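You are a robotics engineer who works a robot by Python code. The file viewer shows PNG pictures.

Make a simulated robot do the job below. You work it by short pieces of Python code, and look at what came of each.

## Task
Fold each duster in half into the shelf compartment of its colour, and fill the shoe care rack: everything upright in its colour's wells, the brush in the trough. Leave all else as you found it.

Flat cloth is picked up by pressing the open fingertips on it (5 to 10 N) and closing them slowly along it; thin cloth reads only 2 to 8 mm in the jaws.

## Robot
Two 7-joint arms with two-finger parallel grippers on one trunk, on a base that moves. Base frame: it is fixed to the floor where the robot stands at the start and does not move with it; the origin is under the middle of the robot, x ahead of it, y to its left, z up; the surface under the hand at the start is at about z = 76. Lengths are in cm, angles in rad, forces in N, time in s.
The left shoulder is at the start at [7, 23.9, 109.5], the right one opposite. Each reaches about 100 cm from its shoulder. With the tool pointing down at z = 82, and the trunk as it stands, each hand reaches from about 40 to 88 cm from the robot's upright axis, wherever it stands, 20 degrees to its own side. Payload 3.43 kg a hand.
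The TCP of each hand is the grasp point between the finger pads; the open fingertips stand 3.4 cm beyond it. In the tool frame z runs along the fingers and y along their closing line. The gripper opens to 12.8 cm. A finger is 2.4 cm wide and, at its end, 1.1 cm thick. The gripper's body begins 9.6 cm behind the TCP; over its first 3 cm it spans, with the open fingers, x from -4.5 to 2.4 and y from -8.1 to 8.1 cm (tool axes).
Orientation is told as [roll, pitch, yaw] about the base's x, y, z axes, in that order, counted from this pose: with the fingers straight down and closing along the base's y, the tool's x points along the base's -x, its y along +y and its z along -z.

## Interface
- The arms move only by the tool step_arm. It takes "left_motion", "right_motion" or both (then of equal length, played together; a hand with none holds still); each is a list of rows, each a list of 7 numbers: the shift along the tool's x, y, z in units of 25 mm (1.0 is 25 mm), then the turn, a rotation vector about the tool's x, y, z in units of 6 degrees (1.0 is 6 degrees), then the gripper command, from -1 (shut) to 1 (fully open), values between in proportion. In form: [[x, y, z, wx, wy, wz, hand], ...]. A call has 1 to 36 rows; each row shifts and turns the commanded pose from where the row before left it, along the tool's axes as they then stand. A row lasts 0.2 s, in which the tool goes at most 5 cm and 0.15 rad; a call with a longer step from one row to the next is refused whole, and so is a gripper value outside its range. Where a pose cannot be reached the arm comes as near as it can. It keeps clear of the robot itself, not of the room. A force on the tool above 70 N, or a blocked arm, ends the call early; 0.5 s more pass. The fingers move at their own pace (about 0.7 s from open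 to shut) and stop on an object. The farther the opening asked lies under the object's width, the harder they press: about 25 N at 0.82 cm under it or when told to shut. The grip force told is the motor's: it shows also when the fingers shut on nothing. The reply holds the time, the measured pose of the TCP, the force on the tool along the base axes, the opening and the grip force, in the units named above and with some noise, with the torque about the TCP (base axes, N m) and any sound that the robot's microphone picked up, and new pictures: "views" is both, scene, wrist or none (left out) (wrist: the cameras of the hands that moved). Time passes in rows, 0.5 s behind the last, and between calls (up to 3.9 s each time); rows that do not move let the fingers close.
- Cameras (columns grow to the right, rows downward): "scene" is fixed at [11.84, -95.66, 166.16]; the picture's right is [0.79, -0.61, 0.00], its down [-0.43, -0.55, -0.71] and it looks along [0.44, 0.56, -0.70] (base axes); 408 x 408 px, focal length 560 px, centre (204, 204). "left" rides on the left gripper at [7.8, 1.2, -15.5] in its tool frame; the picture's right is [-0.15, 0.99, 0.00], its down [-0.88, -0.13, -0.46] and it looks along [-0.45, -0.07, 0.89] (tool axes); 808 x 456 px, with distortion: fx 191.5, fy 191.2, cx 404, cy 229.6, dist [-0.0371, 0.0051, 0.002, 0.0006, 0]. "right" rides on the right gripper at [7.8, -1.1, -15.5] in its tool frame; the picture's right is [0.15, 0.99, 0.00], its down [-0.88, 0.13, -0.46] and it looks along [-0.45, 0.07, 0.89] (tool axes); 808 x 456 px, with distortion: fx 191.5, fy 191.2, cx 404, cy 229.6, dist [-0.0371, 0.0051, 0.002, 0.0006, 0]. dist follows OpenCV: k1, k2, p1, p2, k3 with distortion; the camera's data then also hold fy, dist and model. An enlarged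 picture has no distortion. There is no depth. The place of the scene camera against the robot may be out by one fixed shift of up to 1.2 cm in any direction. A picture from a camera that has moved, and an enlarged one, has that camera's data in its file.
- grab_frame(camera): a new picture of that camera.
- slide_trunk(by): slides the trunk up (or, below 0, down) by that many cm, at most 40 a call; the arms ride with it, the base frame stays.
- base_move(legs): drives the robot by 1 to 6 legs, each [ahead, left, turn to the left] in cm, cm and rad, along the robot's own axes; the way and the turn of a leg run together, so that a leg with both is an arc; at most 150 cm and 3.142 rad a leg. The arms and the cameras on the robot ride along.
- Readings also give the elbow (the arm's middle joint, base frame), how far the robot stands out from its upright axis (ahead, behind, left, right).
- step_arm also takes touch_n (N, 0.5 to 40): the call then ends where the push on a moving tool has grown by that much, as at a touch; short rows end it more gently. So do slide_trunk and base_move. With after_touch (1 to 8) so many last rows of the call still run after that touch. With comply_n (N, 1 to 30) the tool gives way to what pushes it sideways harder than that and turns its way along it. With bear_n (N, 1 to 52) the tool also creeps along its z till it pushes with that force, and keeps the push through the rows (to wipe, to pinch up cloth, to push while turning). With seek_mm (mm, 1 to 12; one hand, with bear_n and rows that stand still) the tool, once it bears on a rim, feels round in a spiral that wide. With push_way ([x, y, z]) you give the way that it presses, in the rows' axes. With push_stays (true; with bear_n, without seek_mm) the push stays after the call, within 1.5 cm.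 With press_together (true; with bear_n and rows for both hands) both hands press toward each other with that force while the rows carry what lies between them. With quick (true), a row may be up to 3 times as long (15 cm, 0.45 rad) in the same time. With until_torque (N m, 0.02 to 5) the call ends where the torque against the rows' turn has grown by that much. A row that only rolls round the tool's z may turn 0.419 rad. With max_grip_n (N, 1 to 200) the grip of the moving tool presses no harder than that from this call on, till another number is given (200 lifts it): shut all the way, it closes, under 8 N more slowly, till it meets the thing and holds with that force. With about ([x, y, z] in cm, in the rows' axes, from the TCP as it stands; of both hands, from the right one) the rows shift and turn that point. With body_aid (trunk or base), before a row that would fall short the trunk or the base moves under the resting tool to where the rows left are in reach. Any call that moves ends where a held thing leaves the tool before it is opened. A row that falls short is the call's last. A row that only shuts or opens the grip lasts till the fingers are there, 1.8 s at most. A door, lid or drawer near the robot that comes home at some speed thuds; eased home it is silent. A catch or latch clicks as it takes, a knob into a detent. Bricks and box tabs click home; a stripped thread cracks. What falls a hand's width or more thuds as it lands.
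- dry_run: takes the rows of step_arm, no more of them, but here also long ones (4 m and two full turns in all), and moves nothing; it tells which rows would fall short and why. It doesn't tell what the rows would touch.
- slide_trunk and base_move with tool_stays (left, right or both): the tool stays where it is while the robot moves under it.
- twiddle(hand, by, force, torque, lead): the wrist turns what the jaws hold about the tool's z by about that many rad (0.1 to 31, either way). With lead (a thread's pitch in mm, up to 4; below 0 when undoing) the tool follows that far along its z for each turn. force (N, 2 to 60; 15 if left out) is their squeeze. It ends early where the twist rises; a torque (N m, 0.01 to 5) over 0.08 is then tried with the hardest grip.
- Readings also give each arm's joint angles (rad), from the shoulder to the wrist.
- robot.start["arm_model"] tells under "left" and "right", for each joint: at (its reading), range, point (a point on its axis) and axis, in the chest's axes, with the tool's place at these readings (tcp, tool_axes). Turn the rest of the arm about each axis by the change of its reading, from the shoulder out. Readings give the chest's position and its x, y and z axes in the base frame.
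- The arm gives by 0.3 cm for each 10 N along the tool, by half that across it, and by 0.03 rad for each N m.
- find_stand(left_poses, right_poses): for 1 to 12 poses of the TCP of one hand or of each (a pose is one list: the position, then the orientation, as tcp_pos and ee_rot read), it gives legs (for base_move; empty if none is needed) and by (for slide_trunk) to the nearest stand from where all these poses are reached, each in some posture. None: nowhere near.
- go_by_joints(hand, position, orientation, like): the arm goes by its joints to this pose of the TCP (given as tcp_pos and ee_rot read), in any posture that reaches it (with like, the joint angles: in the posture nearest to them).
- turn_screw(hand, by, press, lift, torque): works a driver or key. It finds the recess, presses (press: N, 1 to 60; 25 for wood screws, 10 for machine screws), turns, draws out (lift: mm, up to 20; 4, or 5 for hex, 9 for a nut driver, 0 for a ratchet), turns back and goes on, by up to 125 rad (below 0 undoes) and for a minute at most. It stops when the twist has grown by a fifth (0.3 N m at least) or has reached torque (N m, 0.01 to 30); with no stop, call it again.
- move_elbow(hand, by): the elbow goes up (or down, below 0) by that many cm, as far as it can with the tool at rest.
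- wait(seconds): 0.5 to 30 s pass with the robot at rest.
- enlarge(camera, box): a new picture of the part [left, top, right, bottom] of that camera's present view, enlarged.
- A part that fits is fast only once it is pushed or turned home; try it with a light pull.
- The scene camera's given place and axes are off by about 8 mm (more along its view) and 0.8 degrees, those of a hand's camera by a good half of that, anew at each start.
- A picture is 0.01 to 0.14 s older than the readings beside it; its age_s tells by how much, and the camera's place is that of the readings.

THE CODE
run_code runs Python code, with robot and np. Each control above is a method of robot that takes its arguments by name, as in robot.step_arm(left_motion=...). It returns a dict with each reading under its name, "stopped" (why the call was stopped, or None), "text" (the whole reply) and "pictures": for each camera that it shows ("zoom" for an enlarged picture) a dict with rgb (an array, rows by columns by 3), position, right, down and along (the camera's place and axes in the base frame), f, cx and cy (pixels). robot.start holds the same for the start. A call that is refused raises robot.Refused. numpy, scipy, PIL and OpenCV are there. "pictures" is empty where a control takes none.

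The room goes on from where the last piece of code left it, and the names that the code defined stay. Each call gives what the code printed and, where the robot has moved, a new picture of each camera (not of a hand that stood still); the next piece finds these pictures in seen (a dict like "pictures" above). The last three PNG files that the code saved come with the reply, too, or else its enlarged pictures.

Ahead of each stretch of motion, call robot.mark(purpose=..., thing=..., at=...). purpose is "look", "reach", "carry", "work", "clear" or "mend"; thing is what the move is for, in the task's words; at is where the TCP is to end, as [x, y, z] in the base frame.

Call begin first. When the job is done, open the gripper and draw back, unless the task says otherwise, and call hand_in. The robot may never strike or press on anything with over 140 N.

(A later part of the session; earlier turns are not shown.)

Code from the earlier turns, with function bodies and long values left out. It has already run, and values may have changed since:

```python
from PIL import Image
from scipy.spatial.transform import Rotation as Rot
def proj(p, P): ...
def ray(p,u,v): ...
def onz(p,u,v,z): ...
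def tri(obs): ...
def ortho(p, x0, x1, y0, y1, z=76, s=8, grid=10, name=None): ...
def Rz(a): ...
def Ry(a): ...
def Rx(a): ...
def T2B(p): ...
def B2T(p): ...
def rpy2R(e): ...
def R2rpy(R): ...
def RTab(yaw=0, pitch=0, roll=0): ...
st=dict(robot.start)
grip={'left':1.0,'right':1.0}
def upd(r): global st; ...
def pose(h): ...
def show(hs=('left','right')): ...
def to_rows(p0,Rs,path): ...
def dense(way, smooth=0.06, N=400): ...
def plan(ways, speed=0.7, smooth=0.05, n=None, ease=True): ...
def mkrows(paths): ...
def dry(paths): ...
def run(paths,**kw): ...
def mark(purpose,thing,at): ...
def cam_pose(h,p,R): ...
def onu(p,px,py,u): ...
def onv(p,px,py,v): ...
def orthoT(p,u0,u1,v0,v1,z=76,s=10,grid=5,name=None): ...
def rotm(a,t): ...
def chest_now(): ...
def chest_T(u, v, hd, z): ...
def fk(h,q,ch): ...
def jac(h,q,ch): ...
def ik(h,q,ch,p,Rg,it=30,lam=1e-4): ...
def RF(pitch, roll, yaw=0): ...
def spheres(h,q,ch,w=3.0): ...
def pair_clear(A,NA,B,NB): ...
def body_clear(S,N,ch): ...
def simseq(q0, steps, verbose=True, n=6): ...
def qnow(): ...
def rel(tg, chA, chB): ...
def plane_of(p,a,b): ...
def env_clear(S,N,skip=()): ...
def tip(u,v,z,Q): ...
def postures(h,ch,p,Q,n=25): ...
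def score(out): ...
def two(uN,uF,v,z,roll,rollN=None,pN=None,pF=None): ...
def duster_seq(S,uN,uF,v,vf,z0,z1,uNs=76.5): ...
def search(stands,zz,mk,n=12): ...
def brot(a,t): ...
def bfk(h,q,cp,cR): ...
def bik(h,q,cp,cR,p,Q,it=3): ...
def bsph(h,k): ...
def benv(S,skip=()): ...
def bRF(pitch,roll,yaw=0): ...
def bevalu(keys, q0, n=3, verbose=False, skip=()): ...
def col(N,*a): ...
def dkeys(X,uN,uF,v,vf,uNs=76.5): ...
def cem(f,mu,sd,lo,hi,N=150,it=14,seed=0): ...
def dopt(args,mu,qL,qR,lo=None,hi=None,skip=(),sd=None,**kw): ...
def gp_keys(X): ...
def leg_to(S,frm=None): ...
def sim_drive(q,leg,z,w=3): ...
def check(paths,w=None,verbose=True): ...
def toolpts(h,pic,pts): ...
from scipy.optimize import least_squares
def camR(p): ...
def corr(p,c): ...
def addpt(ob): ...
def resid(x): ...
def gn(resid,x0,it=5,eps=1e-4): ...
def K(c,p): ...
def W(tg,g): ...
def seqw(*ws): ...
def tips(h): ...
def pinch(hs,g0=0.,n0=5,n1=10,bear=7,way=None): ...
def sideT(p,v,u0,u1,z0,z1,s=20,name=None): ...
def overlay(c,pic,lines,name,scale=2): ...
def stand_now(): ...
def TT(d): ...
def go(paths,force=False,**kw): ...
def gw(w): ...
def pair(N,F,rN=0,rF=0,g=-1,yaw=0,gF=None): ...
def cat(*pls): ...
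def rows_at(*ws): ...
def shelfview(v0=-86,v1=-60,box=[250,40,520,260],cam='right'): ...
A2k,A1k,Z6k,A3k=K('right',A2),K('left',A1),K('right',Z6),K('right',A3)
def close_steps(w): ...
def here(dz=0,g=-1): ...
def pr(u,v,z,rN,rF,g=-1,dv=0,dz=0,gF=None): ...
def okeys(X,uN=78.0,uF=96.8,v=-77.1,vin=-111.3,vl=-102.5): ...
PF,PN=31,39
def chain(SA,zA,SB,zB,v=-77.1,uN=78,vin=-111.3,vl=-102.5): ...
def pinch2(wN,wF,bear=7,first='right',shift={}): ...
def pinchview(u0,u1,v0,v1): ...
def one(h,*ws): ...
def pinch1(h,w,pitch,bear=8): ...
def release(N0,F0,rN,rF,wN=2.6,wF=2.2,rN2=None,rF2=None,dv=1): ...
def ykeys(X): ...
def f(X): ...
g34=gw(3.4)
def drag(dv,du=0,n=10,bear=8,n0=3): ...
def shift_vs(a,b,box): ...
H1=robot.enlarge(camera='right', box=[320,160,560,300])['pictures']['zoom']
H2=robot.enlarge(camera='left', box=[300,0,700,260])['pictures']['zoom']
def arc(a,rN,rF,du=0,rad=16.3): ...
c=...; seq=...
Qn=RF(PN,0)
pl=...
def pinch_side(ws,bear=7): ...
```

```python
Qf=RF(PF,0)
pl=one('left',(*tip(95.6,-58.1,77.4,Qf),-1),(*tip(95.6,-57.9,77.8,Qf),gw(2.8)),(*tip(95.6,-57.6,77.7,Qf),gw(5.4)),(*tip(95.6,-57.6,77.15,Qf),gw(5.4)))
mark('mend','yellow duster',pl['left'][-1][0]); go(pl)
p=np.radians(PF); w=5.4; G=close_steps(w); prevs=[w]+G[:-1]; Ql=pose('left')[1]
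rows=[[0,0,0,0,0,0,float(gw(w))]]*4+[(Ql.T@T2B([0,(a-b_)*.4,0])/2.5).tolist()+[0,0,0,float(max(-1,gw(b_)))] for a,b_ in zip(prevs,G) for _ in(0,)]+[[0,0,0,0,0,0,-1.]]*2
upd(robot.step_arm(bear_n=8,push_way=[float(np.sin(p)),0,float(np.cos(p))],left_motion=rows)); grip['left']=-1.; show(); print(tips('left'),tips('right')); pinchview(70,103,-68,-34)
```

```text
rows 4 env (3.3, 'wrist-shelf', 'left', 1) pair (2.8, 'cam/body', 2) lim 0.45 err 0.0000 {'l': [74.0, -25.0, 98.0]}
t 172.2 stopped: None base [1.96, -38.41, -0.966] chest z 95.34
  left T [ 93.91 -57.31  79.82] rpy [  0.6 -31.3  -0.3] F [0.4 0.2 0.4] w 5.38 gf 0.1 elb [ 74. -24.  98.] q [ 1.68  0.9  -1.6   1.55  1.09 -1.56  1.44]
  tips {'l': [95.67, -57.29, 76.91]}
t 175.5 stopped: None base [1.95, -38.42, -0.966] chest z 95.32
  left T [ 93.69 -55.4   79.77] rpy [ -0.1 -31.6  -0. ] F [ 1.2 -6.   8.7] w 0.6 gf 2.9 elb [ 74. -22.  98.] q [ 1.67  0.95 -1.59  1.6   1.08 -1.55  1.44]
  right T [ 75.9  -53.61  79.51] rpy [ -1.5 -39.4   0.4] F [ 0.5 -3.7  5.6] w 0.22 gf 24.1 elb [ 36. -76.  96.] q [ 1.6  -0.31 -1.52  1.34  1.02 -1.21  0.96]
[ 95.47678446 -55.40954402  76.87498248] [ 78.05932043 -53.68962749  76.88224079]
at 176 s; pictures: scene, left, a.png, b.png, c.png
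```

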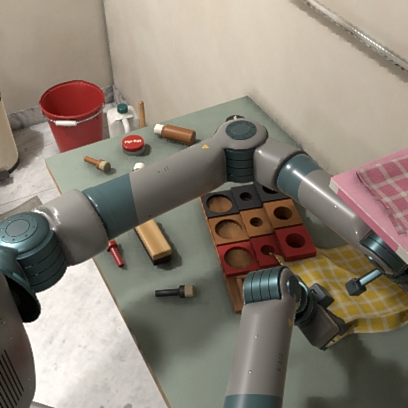

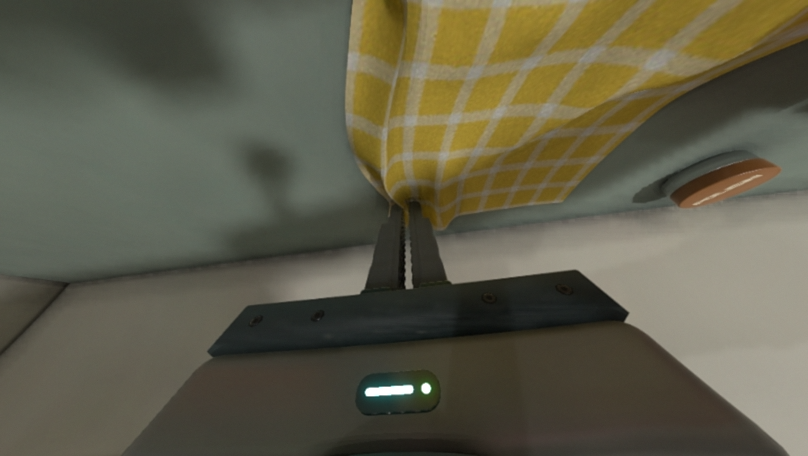

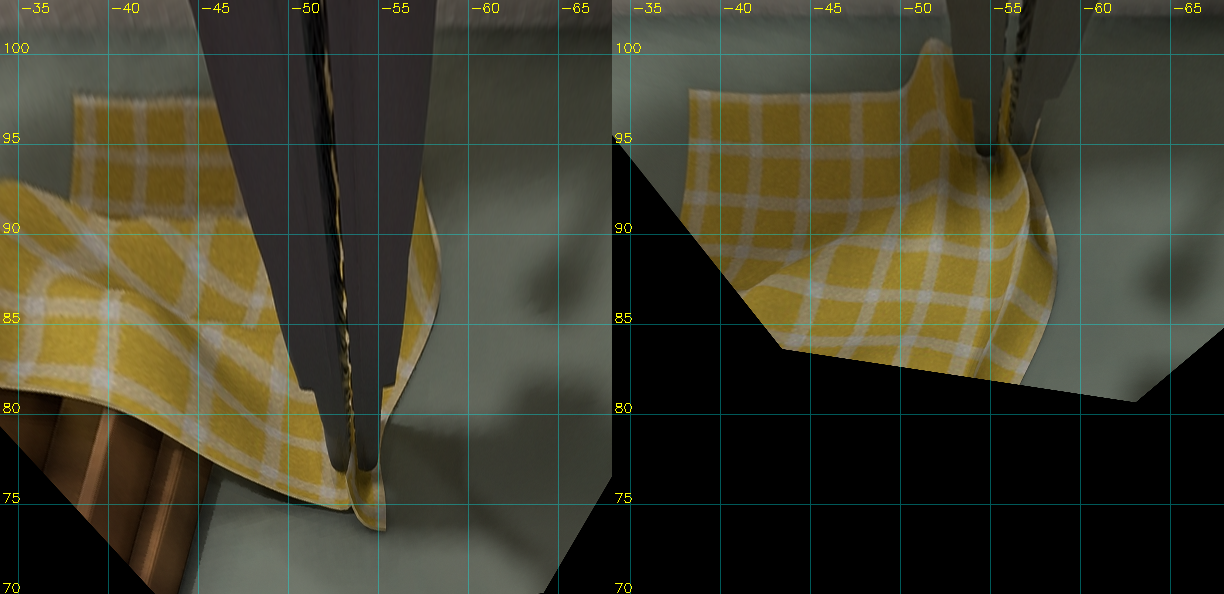

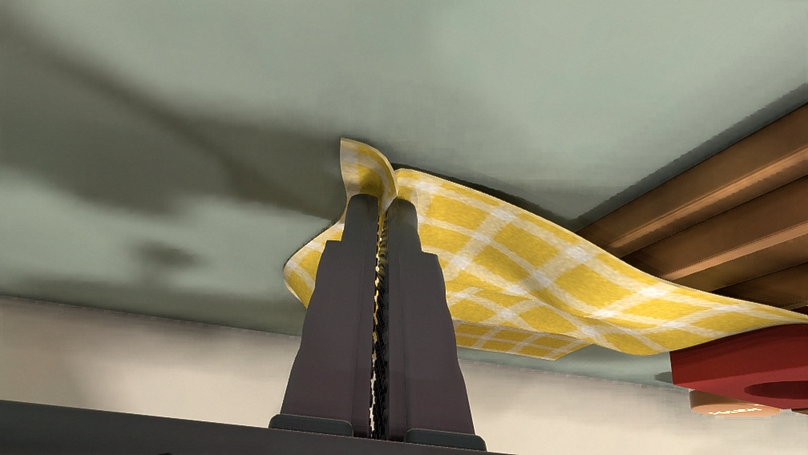

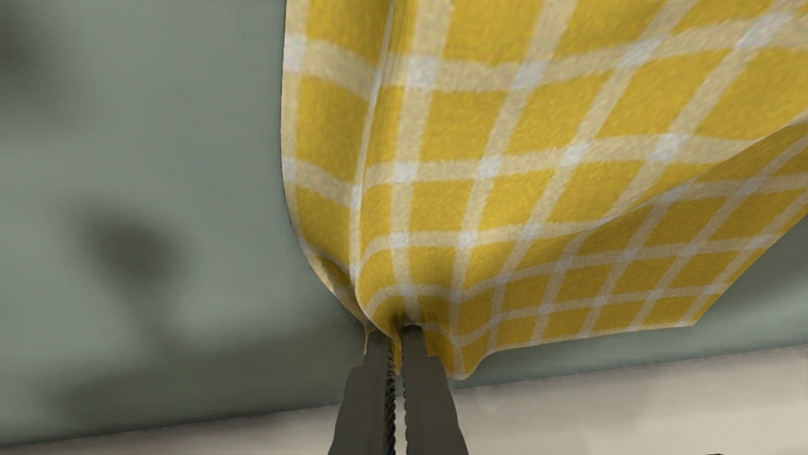

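```python
mark('work','yellow duster',tip(75,-39.7,94.7,RF(PN,-18))[0])
go(rows_at(here(.4),here(.4),here(.4)))
assert min(st['left_grip_width'],st['right_grip_width'])>.12
D=17.4
pl=plan(seqw(pr(77.7,-52,82,-5,34,dv=-1.5,dz=-.5),pr(77,-49.3,88.5,-12,52,dv=-1),pr(76,-45,92.6,-16,56,dv=-.7),pr(75,-40,94.7,-18,56,dv=-.5)),speed=.35,smooth=.03)
r=go(pl,touch_n=6)
SC_b=robot.enlarge(camera='scene', box=[235,195,375,335])['pictures']['zoom']
H1=robot.enlarge(camera='right', box=[280,60,600,280])['pictures']['zoom']
```

```text
rows 3 env (4.0, 'wrist-shelf', 'left', 0) pair (1.8, 'cam/body', 0) lim 0.10 err 0.0001 {'l': [74.0, -22.0, 98.0], 'r': [37.0, -76.0, 96.0]}
t 176.9 stopped: None base [1.96, -38.41, -0.966] chest z 95.3
  left T [ 93.77 -55.09  79.67] rpy [  0.7 -31.1   0. ] F [-0.7 -0.1  0.8] w 0.24 gf 25.4 elb [ 74. -22.  98.] q [ 1.67  0.95 -1.59  1.6   1.09 -1.57  1.43]
  right T [ 75.95 -53.27  79.52] rpy [ -1.3 -38.7   0.5] F [-0.6  0.2  0.9] w 0.22 gf 24.3 elb [ 36. -76.  96.] q [ 1.6  -0.31 -1.52  1.34  1.03 -1.21  0.95]
  tips {'l': [95.53, -55.05, 76.76], 'r': [78.08, -53.33, 76.87]}
rows 27 env (2.9, 'wrist-strut1', 'left', 4) pair (1.8, 'cam/body', 0) lim 0.00 err 0.0001 {'l': [61.0, 5.0, 96.0], 'r': [37.0, -71.0, 106.0]}
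t 187.7 stopped: None base [1.95, -38.42, -0.966] chest z 95.25
  left T [ 90.77 -38.11  96.21] rpy [-59.6 -16.9  26.4] F [ 0.3 -0.4  0.3] w 0.24 gf 24.9 elb [61.  5. 96.] q [ 1.59  1.67 -1.23  1.95  1.53 -0.85  1.42]
  right T [ 72.73 -40.8   97.4 ] rpy [ 22.9 -36.7 -14.5] F [ 0.4 -0.1  0.1] w 0.22 gf 23.8 elb [ 37. -72. 106.] q [ 1.82 -0.4  -1.25  1.31  1.31 -1.23  1.12]
  tips {'l': [92.52, -40.51, 94.57], 'r': [74.87, -39.99, 94.89]}
at 188 s; pictures: scene, right, left, 186_zoom.png, 187_zoom.png
```

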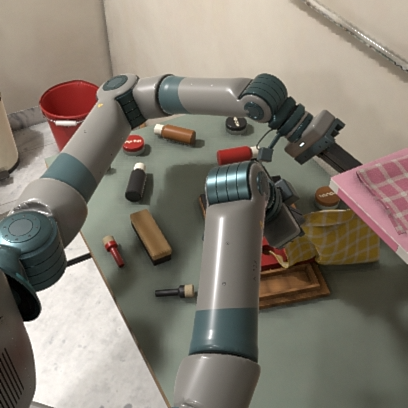

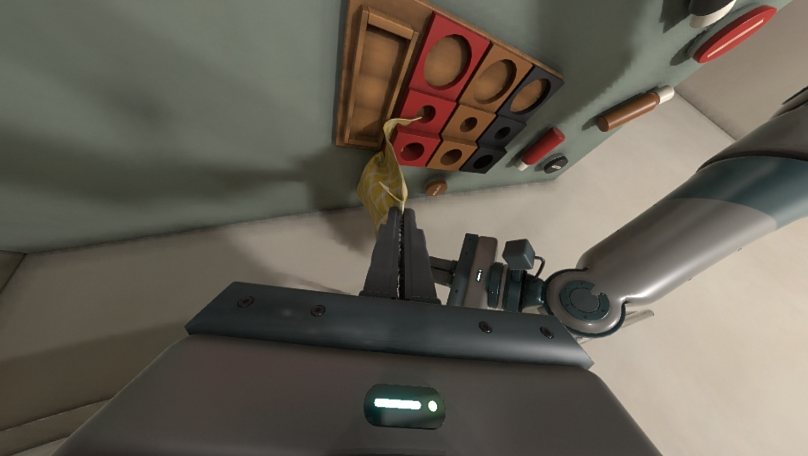

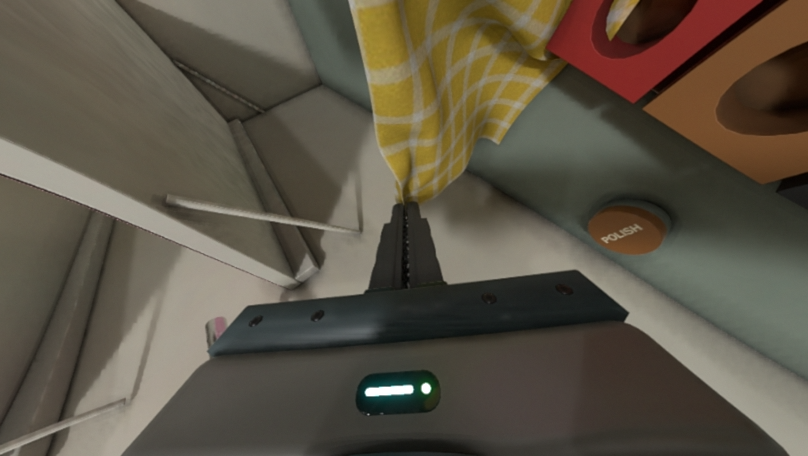

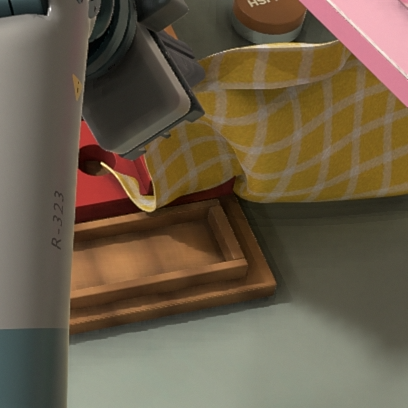

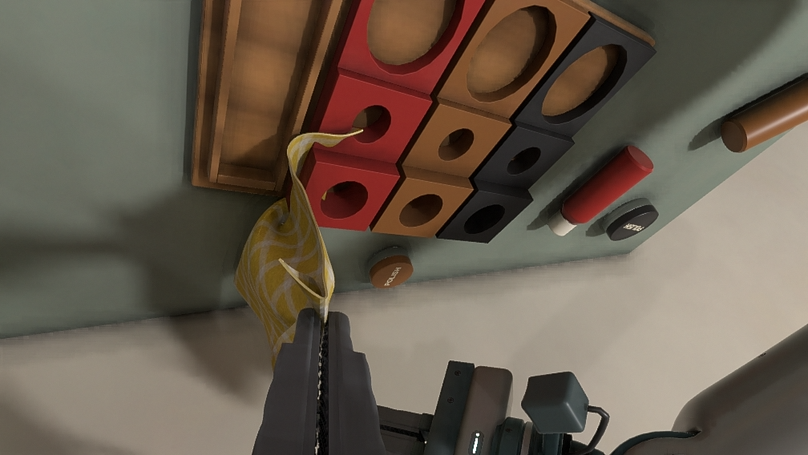

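```python
H0=robot.enlarge(camera='left', box=[500,0,720,130])['pictures']['zoom']
pl=plan(seqw(pr(74.5,-40,102,-18,56,dv=-.5)),n=14)
mark('work','yellow duster',pl['right'][-1][0])
r=go(pl,touch_n=4); print(r['text'][-300:])
H0=robot.enlarge(camera='left', box=[440,0,720,160])['pictures']['zoom']
H1=robot.enlarge(camera='right', box=[280,60,600,280])['pictures']['zoom']
```

```text
rows 14 env (4.0, 'body-shelf', 'right', 3) pair (8.0, 'cam/finger', 0) lim 0.00 err 0.0001 {'l': [64.0, 3.0, 97.0], 'r': [36.0, -70.0, 111.0]}
t 189.6 stopped: stopped in row 5 (right hand): the force on the tool changed by as much as was asked; the commanded pose now lies on the row's line, as far along as the tool got base [1.95, -38.42, -0.966] chest z 95.07
  left T [ 90.61 -38.16  97.82] rpy [-59.5 -17.   26.4] F [ 0.2  0.5 -0.6] w 0.24 gf 25.2 elb [61.  5. 96.] q [ 1.61  1.65 -1.19  1.94  1.54 -0.9   1.43]
  right T [ 72.74 -41.    98.73] rpy [ 23.  -36.6 -14.5] F [ 0.3  0.6 -1.7] w 0.22 gf 23.6 elb [ 36. -71. 107.] q [ 1.85 -0.4  -1.25  1.29  1.34 -1.22  1.1 ]
  tips {'l': [92.37, -40.56, 96.17], 'r': [74.88, -40.18, 96.22]}
.8, 31.5]
chest position: [2.81, -38.55, 95.07]
chest axes: [[0.5674, -0.8235, -0.003], [0.8235, 0.5674, -0.0034], [0.0045, -0.0006, 1.0]]
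stopped in row 5 (right hand): the force on the tool changed by as much as was asked; the commanded pose now lies on the row's line, as far along as the tool got
at 191 s; pictures: scene, right, left, 189_zoom.png, 192_zoom.png, 193_zoom.png
```

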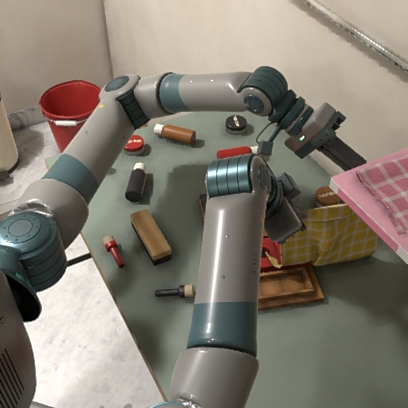

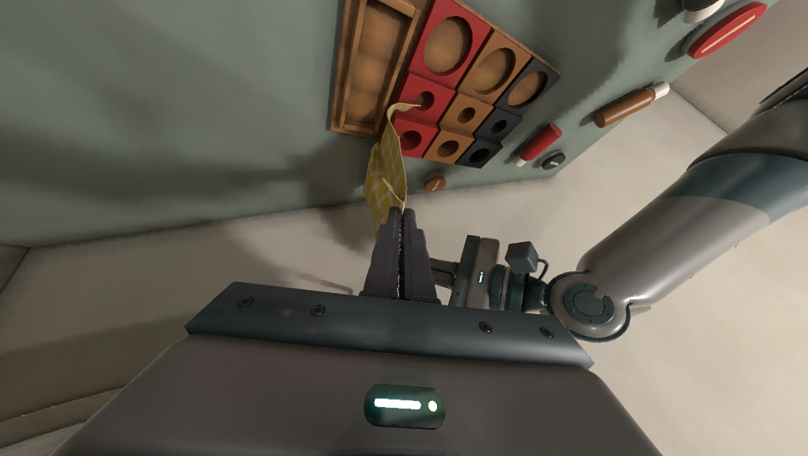

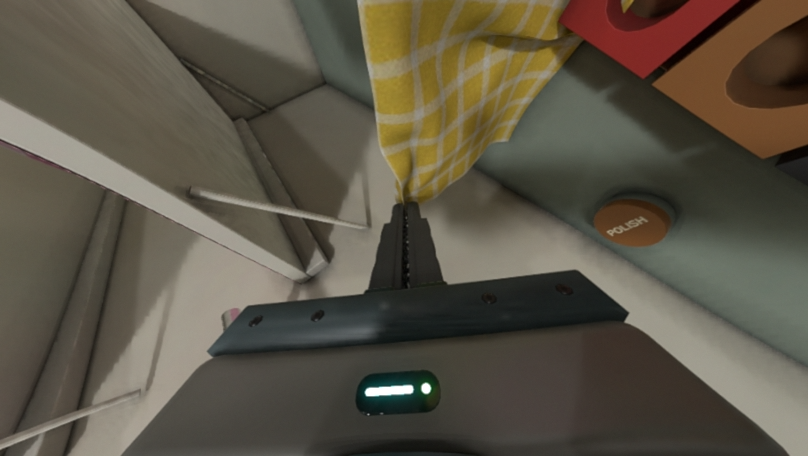

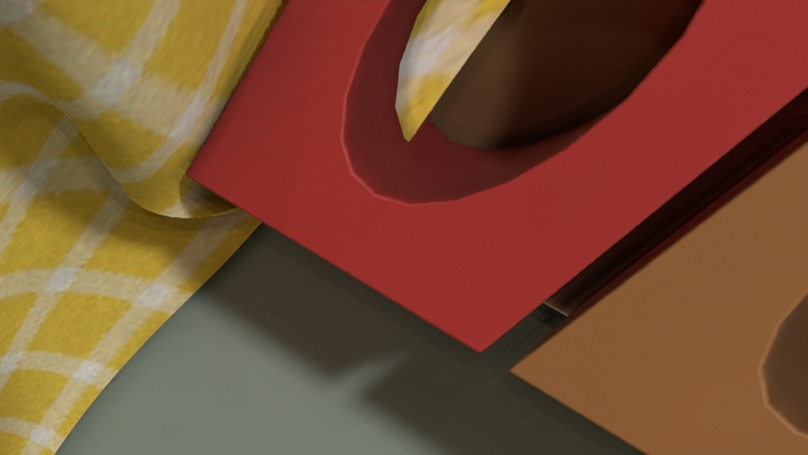

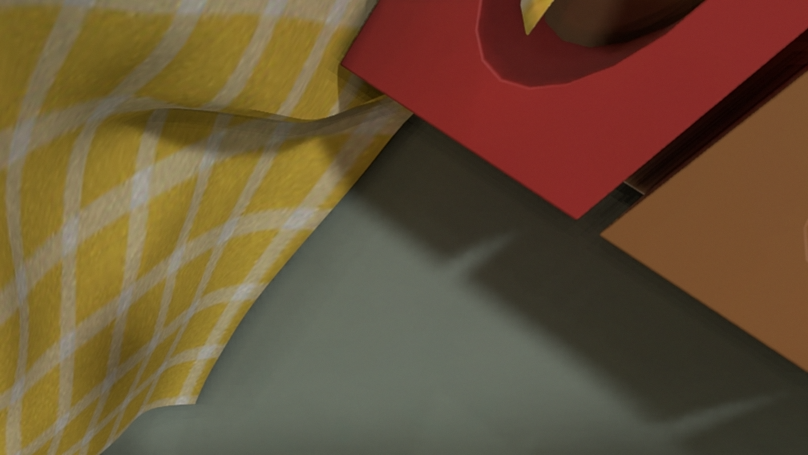

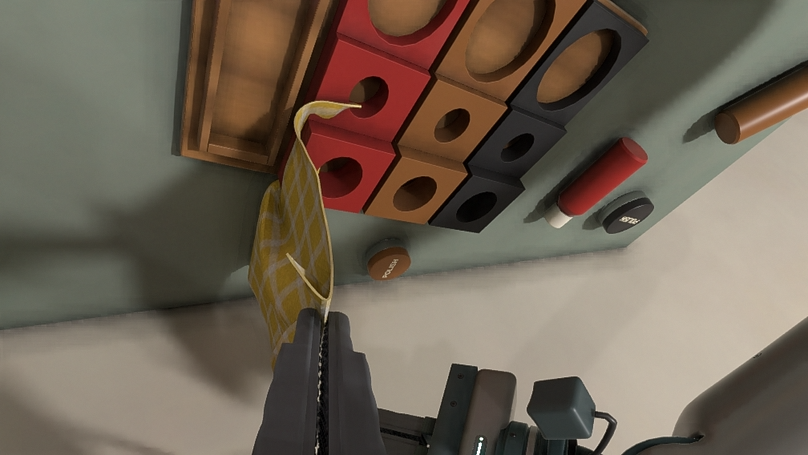

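```python
obs={'bot_r':[(Z6k,411,288),(A1k,234,341),(A3k,443,333)],'bot_b':[(Z6k,512,315),(A1k,297,356),(A3k,487.5,375.5)],'bot_k':[(Z6k,610,340),(A3k,531.5,416.5)],
'dau_r':[(Z6k,449,200),(A1k,238,300),(A3k,520,295)],'dau_b':[(Z6k,561,232),(A1k,305,317),(A3k,570,344)],'dau_k':[(Z6k,667,262),(A1k,366,332),(A3k,617.5,390.5)],
'tin_r':[(Z6k,503,95),(A1k,240,253),(A3k,635.5,244)],'tin_b':[(Z6k,626,132),(A1k,307,271),(A3k,691.5,303)],'tin_k':[(Z6k,742,167),(A1k,371,289)]}
W0={}
for k,o in obs.items():
    X,res=tri(o); W0[k]=B2T(X); print(k,W0[k].round(2),res)
H1k=K('right',H1)
now={'bot_b':(414,193),'bot_k':(476,206),'dau_r':(369,95),'dau_b':(452,125),'dau_k':(517,147),'tin_b':(509,37),'tin_k':(576,65)}
for k,px in now.items(): print(k,(B2T(onz(H1k,*px,W0[k][2]))-W0[k]).round(2))
def f6(x): return np.concatenate([proj(H1k,T2B(Rot.from_rotvec(x[3:]).apply(W0[k]-W0['dau_b'])+W0['dau_b']+x[:3]))-px for k,px in now.items()])
s_=least_squares(f6,np.zeros(6)); print(s_.x[:3].round(2),np.degrees(s_.x[3:]).round(1),s_.fun.round(1))
```

```text
bot_r [ 80.03 -34.59  80.56] [0.13 0.03 0.11]
bot_b [ 82.14 -26.9   80.5 ] [0.15 0.07 0.11]
bot_k [ 84.35 -19.07  80.32] [0.12 0.12]
dau_r [ 74.59 -33.16  79.16] [0.09 0.17 0.11]
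dau_b [ 76.82 -25.27  78.94] [0.04 0.17 0.17]
dau_k [ 78.84 -17.57  78.94] [0.09 0.12 0.17]
tin_r [ 68.61 -31.43  78.38] [0.09 0.23 0.2 ]
tin_b [ 70.71 -23.69  78.31] [0.08 0.24 0.19]
tin_k [ 72.99 -15.98  78.18] [0.2 0.2]
bot_b [-0.68 -0.54  0.  ]
bot_k [-0.26 -0.6   0.  ]
dau_r [-1.15 -0.02  0.  ]
dau_b [-0.65 -0.18  0.  ]
dau_k [-0.22 -0.27  0.  ]
tin_b [-0.3   0.15  0.  ]
tin_k [-0.67 -0.45  0.  ]
[-0.61 -0.16 -0.07] [-0.4 -0.2 -2.6] [ 1.4 -0.6  0.9 -1.3 -1.1  2.5 -0.4 -0.1 -0.3 -1.3  0.5 -4.8 -0.7  5.6]
at 191 s; pictures: none, as the robot has not moved
```

```python
pl=plan(seqw(pr(75.6,-45.3,92,-16,56,dv=-.7),pr(76.2,-49.3,88,-12,52,dv=-1),pr(76.4,-52,82,-5,34,dv=-1.5,dz=-.5),pr(76.3,-53.2,77.8,0,4,dv=-2.3,dz=-.4)),speed=.45,smooth=.03)
mark('mend','yellow duster',pl['right'][-1][0]); go(pl)
t=tips('left'); Qf=RF(PF,4)
o=(*tip(*(t+[0,0,.3]),Qf),gw(3))
pl=cat(one('left',o,o,o))
mark('clear','yellow duster',o[0]); go(pl)
pl=plan({'left':[(*tip(t[0]-1.5,t[1]+1,81.3,RF(PF,24)),gw(3)),(*tip(88,-44,85,RF(PF,38)),gw(1)),(*tip(82,-33,85.5,RF(PF,15)),-1),(*tip(80.9,-31.3,83,RF(PF,0)),-1)]},speed=.5,smooth=.04)
mark('reach','shoe care rack',tip(80.9,-31.3,81.1,RF(PF,0))[0]); go(pl)
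H0=robot.enlarge(camera='left', box=[200,60,620,300])['pictures']['zoom']
```

```text
rows 21 env (3.1, 'wrist-shelf', 'left', 16) pair (1.8, 'cam/body', 19) lim 0.01 err 0.0001 {'l': [74.0, -21.0, 96.0], 'r': [36.0, -77.0, 99.0]}
t 196.7 stopped: None base [1.95, -38.41, -0.966] chest z 95.48
  left T [ 91.93 -55.33  80.42] rpy [ -5.1 -31.1   2.6] F [-0.2  0.2  0.8] w 0.23 gf 25.2 elb [ 74. -20.  96.] q [ 1.59  0.98 -1.46  1.69  1.06 -1.58  1.48]
  right T [ 74.2  -53.05  80.51] rpy [  0.1 -39.1   0.3] F [0.2 2.5 4.5] w 0.22 gf 23.7 elb [ 36. -78.  99.] q [ 1.65 -0.27 -1.56  1.43  1.08 -1.17  1.02]
  tips {'l': [93.69, -55.55, 77.52], 'r': [76.34, -53.03, 77.87]}
rows 3 env (3.3, 'wrist-shelf', 'left', 0) pair (1.9, 'cam/body', 0) lim 0.42 err 0.0001 {'l': [74.0, -21.0, 96.0]}
t 197.3 stopped: None base [1.95, -38.42, -0.966] chest z 95.48
  left T [ 92.05 -55.39  80.78] rpy [ -4.9 -30.5   2.4] F [ 0.3 -0.6 -0.3] w 3.03 gf 0.1 elb [ 74. -21.  97.] q [ 1.6   0.98 -1.45  1.68  1.07 -1.59  1.47]
  tips {'l': [93.78, -55.6, 77.86]}
rows 21 env (2.1, 'wrist-shelf', 'left', 3) pair (1.5, 'cam/body', 2) lim 0.18 err 0.0001 {'l': [65.0, 1.0, 96.0]}
t 201.9 stopped: None base [1.96, -38.42, -0.966] chest z 95.13
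  left T [ 79.11 -31.29  85.9 ] rpy [ -0.1 -31.    0.1] F [0.4 0.2 0.5] w 0.01 gf 19.5 elb [65.  1. 96.] q [ 1.56  1.53 -1.18  2.31  1.27 -1.83  1.46]
  tips {'l': [80.87, -31.29, 82.99]}
at 202 s; pictures: scene, right, left, 201_zoom.png
```

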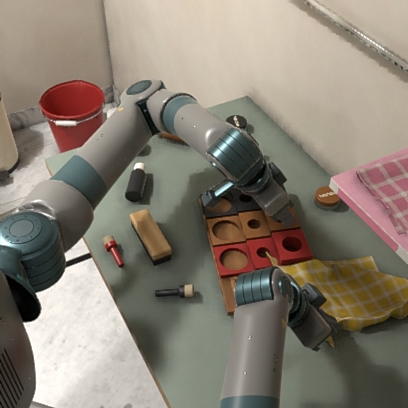

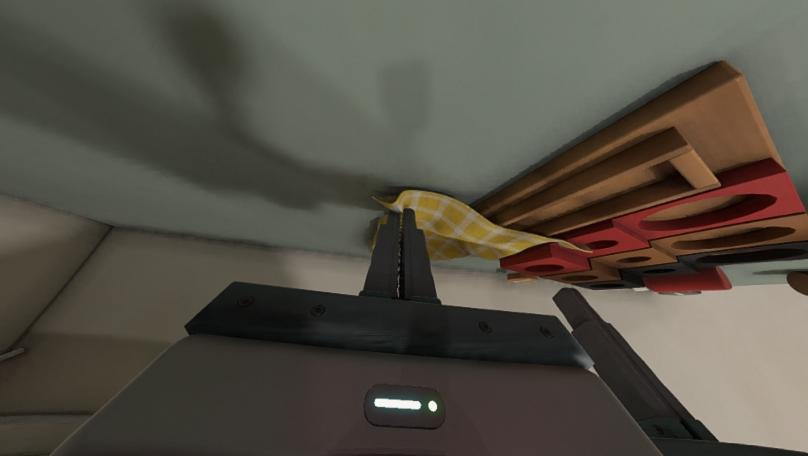

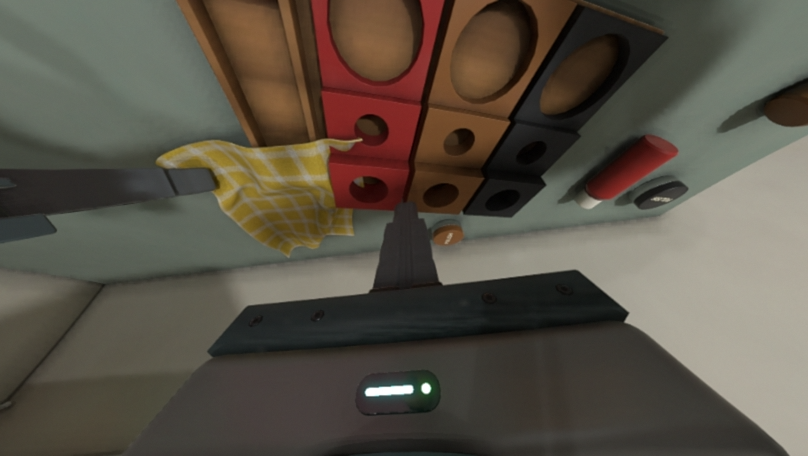

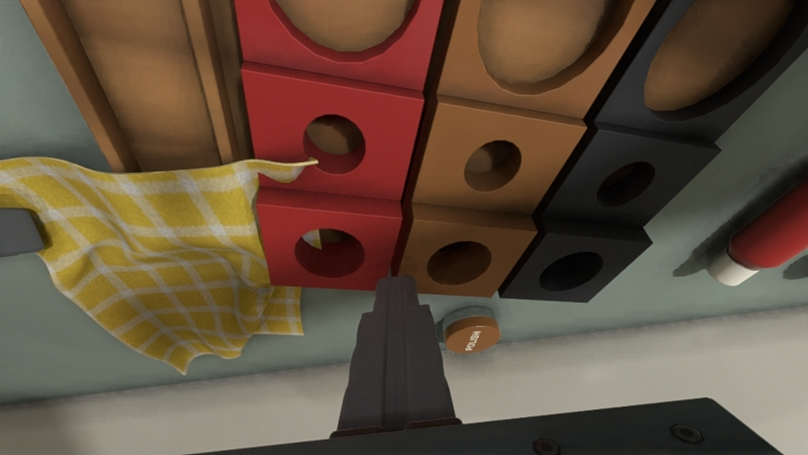

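```python
mark('work','shoe care rack',tip(80.7,-31.5,81.1,RF(PF,0))[0])
go(plan({'left':[(*tip(80.7,-31.5,81.5,RF(PF,0)),-1)]},n=3))
p=np.radians(PF)
r=upd(robot.step_arm(left_motion=[[0,0,0,0,0,0,-1.]]*7,bear_n=20,push_way=[float(np.sin(p)),0,float(np.cos(p))],push_stays=True)); show(); print(tips('left'),tips('right')); print(r['text'][-250:])
```

```text
rows 3 env (9.7, 'body-rack', 'left', 2) pair (6.4, 'body/body', 2) lim 0.18 err 0.0001 {'l': [65.0, 1.0, 96.0]}
t 202.9 stopped: None base [1.95, -38.42, -0.966] chest z 95.13
  left T [ 78.96 -31.57  84.47] rpy [ -0.1 -31.    0.2] F [-0.2  0.1  0.4] w 0.01 gf 19.7 elb [65.  1. 96.] q [ 1.52  1.54 -1.19  2.33  1.24 -1.8   1.48]
  tips {'l': [80.71, -31.57, 81.56]}
t 204.5 stopped: None base [1.96, -38.42, -0.966] chest z 95.08
  left T [ 78.88 -31.48  84.  ] rpy [ -0.4 -31.9   0.1] F [ 0.7  0.2 19.1] w 0.01 gf 19.1 elb [64.  1. 96.] q [ 1.51  1.55 -1.2   2.34  1.22 -1.77  1.48]
  right T [ 74.1  -53.1   80.61] rpy [  0.2 -39.1   0.3] F [-0.2  2.   4.4] w 0.22 gf 24.2 elb [ 35. -77.  99.] q [ 1.65 -0.27 -1.55  1.42  1.08 -1.17  1.01]
[ 80.68226276 -31.50107976  81.1139982 ] [ 76.23951111 -53.08008718  77.97054571]
nk travel left (down, up): [-43.3, 50.7]
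robot x, y, heading: [1.96, -38.42, -0.966]
stands out: [59.8, 29.9, 74.3, 31.2]
chest position: [2.51, -38.5, 95.08]
chest axes: [[0.5674, -0.8234, -0.0014], [0.8234, 0.5674, -0.0013], [0.0018, -0.0004, 1.0]]
at 205 s; pictures: scene, left
```

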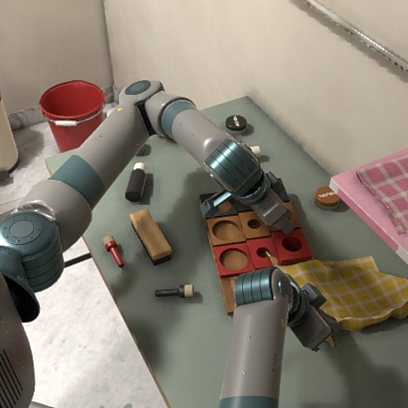

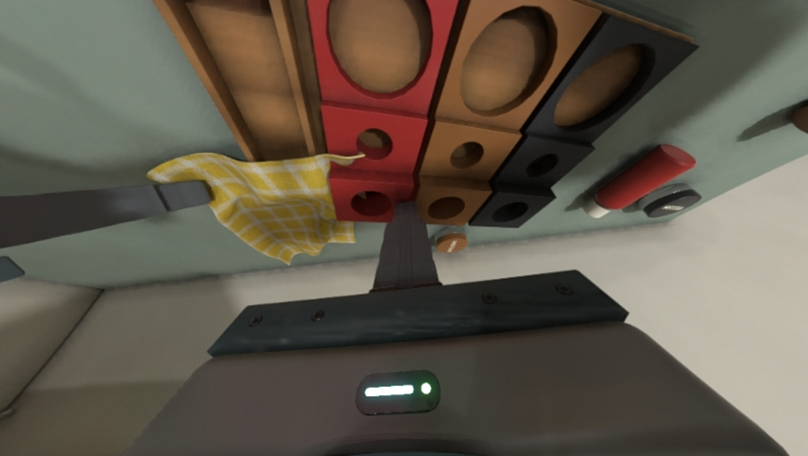

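```python
Qn=RF(PN,0)
mark('work','yellow duster',tip(75.8,-61,84,Qn)[0])
go(plan({'right':[(*tip(76.5,-52.6,82,Qn),-1)]},n=4))
r=go(plan({'right':[(*tip(75.8,-61,84,Qn),-1)]},n=20),touch_n=12); show()
H0=robot.enlarge(camera='left', box=[100,80,480,300])['pictures']['zoom']
```

```text
rows 4 env (6.5, 'body-rack', 'right', 0) pair (5.0, 'body/body', 3) lim 0.12 err 0.0002 {'r': [36.0, -77.0, 101.0]}
t 206.5 stopped: None base [1.96, -38.42, -0.966] chest z 95.13
  right T [ 74.59 -52.67  84.43] rpy [  0.1 -39.   -0.3] F [-0.1  0.2 -0.2] w 0.22 gf 23.9 elb [ 36. -77. 101.] q [ 1.71 -0.29 -1.51  1.38  1.14 -1.2   0.99]
  tips {'r': [76.73, -52.68, 81.79]}
rows 20 env (8.2, 'wrist-shelf', 'right', 5) pair (5.1, 'body/body', 0) lim 0.12 err 0.0001 {'r': [33.0, -82.0, 102.0]}
t 209.0 stopped: stopped in row 10 (right hand): the force on the tool changed by as much as was asked; the commanded pose now lies on the row's line, as far along as the tool got base [1.96, -38.42, -0.966] chest z 95.29
  right T [ 74.12 -54.8   85.  ] rpy [  1.1 -39.2  -0.3] F [-0.   7.  -1.1] w 0.22 gf 24.4 elb [ 35. -79. 101.] q [ 1.7  -0.24 -1.49  1.41  1.16 -1.19  0.95]
  tips {'r': [76.27, -54.75, 82.37]}
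t 209.0 stopped: stopped in row 10 (right hand): the force on the tool changed by as much as was asked; the commanded pose now lies on the row's line, as far along as the tool got base [1.96, -38.42, -0.966] chest z 95.29
  left T [ 78.88 -31.48  84.  ] rpy [ -0.4 -31.8   0. ] F [-0.2  0.1 19.8] w 0.01 gf 19.2 elb [64.  1. 96.] q [ 1.51  1.55 -1.2   2.34  1.22 -1.77  1.48]
  right T [ 74.12 -54.8   85.  ] rpy [  1.1 -39.2  -0.3] F [-0.   7.  -1.1] w 0.22 gf 24.4 elb [ 35. -79. 101.] q [ 1.7  -0.24 -1.49  1.41  1.16 -1.19  0.95]
at 209 s; pictures: scene, right, 211_zoom.png
```

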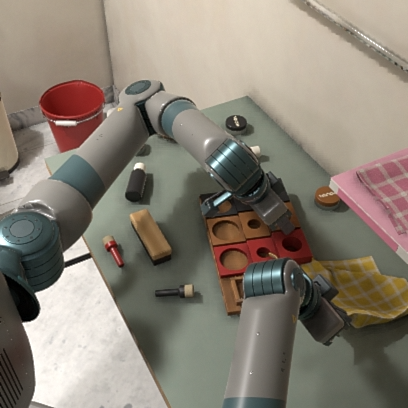

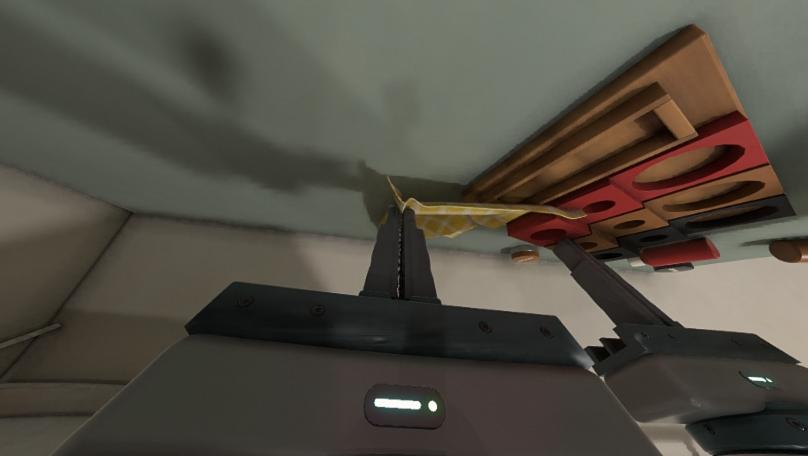

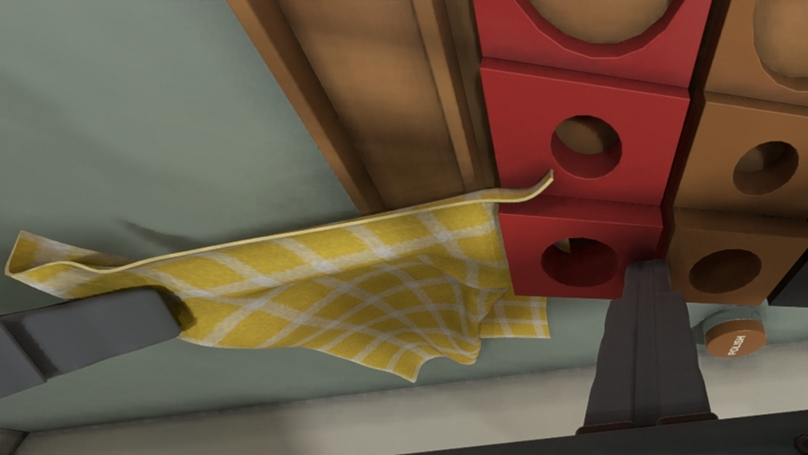

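```python
H0=robot.enlarge(camera='left', box=[305,150,415,250])['pictures']['zoom']
H1=robot.enlarge(camera='right', box=[480,185,620,265])['pictures']['zoom']
S1=robot.enlarge(camera='scene', box=[260,220,335,295])['pictures']['zoom']
for im,nm in((H0,'a.png'),(H1,'b.png'),(S1,'c.png')): Image.fromarray(np.clip(im['rgb']*1.7,0,255).astype(np.uint8)).resize((im['rgb'].shape[1]*2,im['rgb'].shape[0]*2),Image.LANCZOS).save(nm)
```

```text
at 209 s; pictures: a.png, b.png, c.png
```

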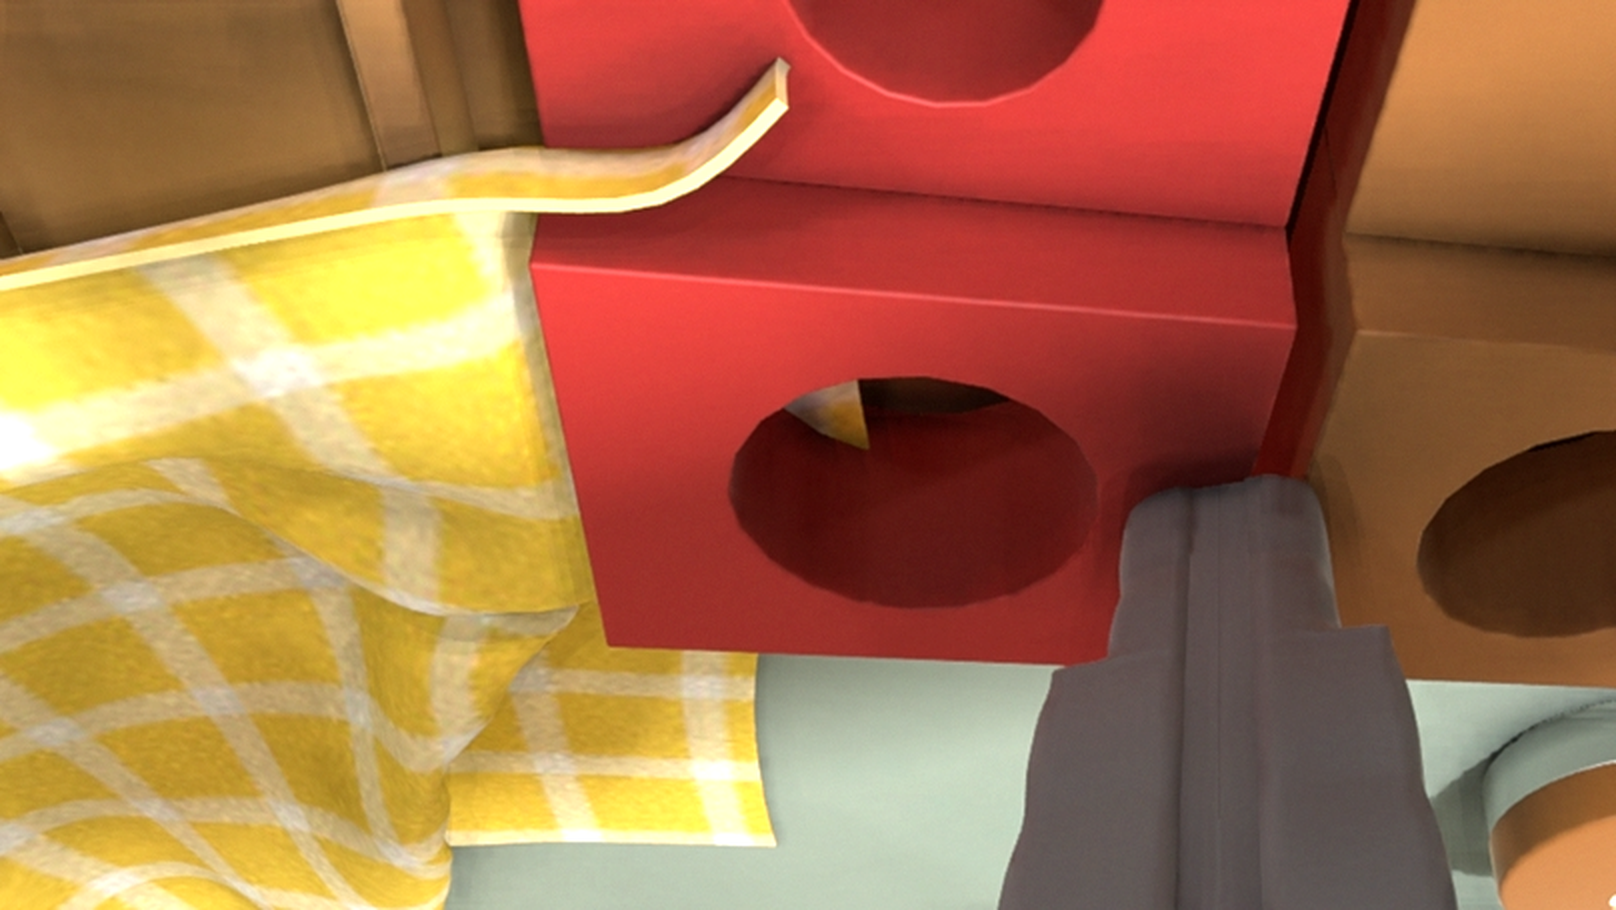

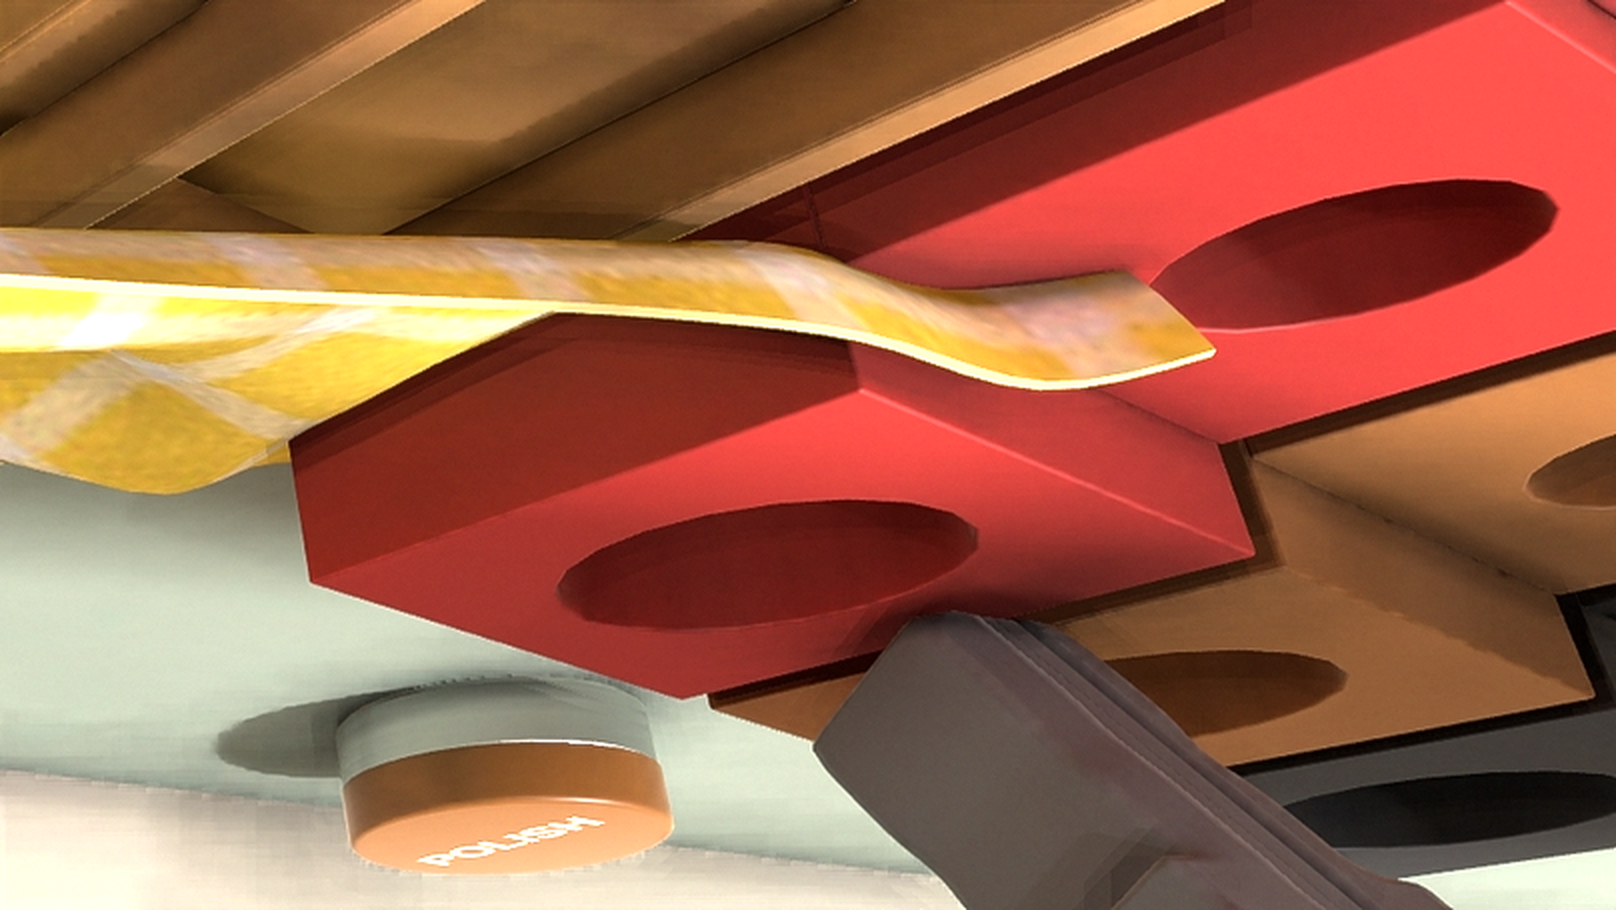

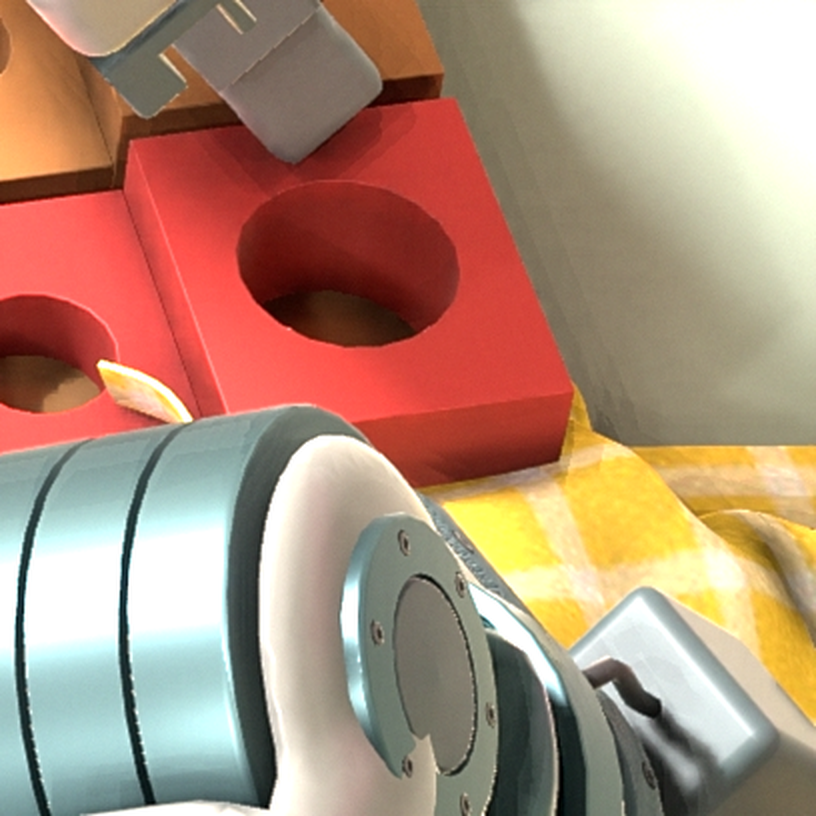

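```python
H0k=K('left',H0)
print('well',B2T(onz(H0k,913/2,492/2,80.5)).round(2),'corners',[B2T(onz(H0k,a/2,b_/2,80.5)).round(2) for a,b_ in[(531,263),(607,645),(1295,325)]])
print('hem end',[B2T(onz(H0k,867/2,448/2,z)).round(2) for z in(77.5,78,78.5,79)])
c=chest_now(); hold={'left':pose('left')}
for rN in(-10,-25,-35):
    print(rN); simseq(qnow(),[('h',c,hold)]+[('a%d'%a,c,{'left':pose('left'),'right':tip(76.5,-37.5-17*np.cos(np.radians(a)),78.5+17*np.sin(np.radians(a)),RF(PN,rN))}) for a in(40,55,65)],n=3)
```

```text
well [ 79.09 -34.98  80.5 ] corners [array([ 75.1 , -37.49,  80.5 ]), array([ 81.14, -39.48,  80.5 ]), array([ 77.38, -30.5 ,  80.5 ])]
hem end [array([ 81.58, -36.39,  77.5 ]), array([ 81.03, -36.2 ,  78.  ]), array([ 80.48, -36.01,  78.5 ]), array([ 79.93, -35.82,  79.  ])]
-10
h        env (8.5, 'r:wrist-shelf') pair (6.5, 'body/body') body 13 lim 0.16 err 0.000
a40      env (5.2, 'r:flange-shelf') pair (5.6, 'body/body') body 12 lim 0.13 err 0.000
a55      env (3.0, 'r:body-shelf') pair (4.2, 'wrist/body') body 12 lim 0.06 err 0.000
a65      env (2.0, 'r:body-shelf') pair (1.7, 'wrist/body') body 11 lim 0.02 err 0.000
-25
h        env (8.5, 'r:wrist-shelf') pair (6.5, 'body/body') body 13 lim 0.16 err 0.000
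a40      env (5.8, 'r:flange-shelf') pair (6.7, 'body/body') body 13 lim 0.18 err 0.000
a55      env (3.9, 'r:body-shelf') pair (5.8, 'body/finger') body 13 lim 0.14 err 0.000
a65      env (2.6, 'r:body-shelf') pair (4.0, 'body/finger') body 12 lim 0.09 err 0.000
-35
h        env (8.5, 'r:wrist-shelf') pair (6.5, 'body/body') body 13 lim 0.16 err 0.000
a40      env (6.3, 'r:body-shelf') pair (7.4, 'body/body') body 13 lim 0.18 err 0.000
a55      env (4.2, 'r:body-shelf') pair (6.7, 'body/finger') body 13 lim 0.18 err 0.000
a65      env (3.6, 'r:body-shelf') pair (4.8, 'body/finger') body 13 lim 0.14 err 0.000
at 209 s; pictures: none, as the robot has not moved
```

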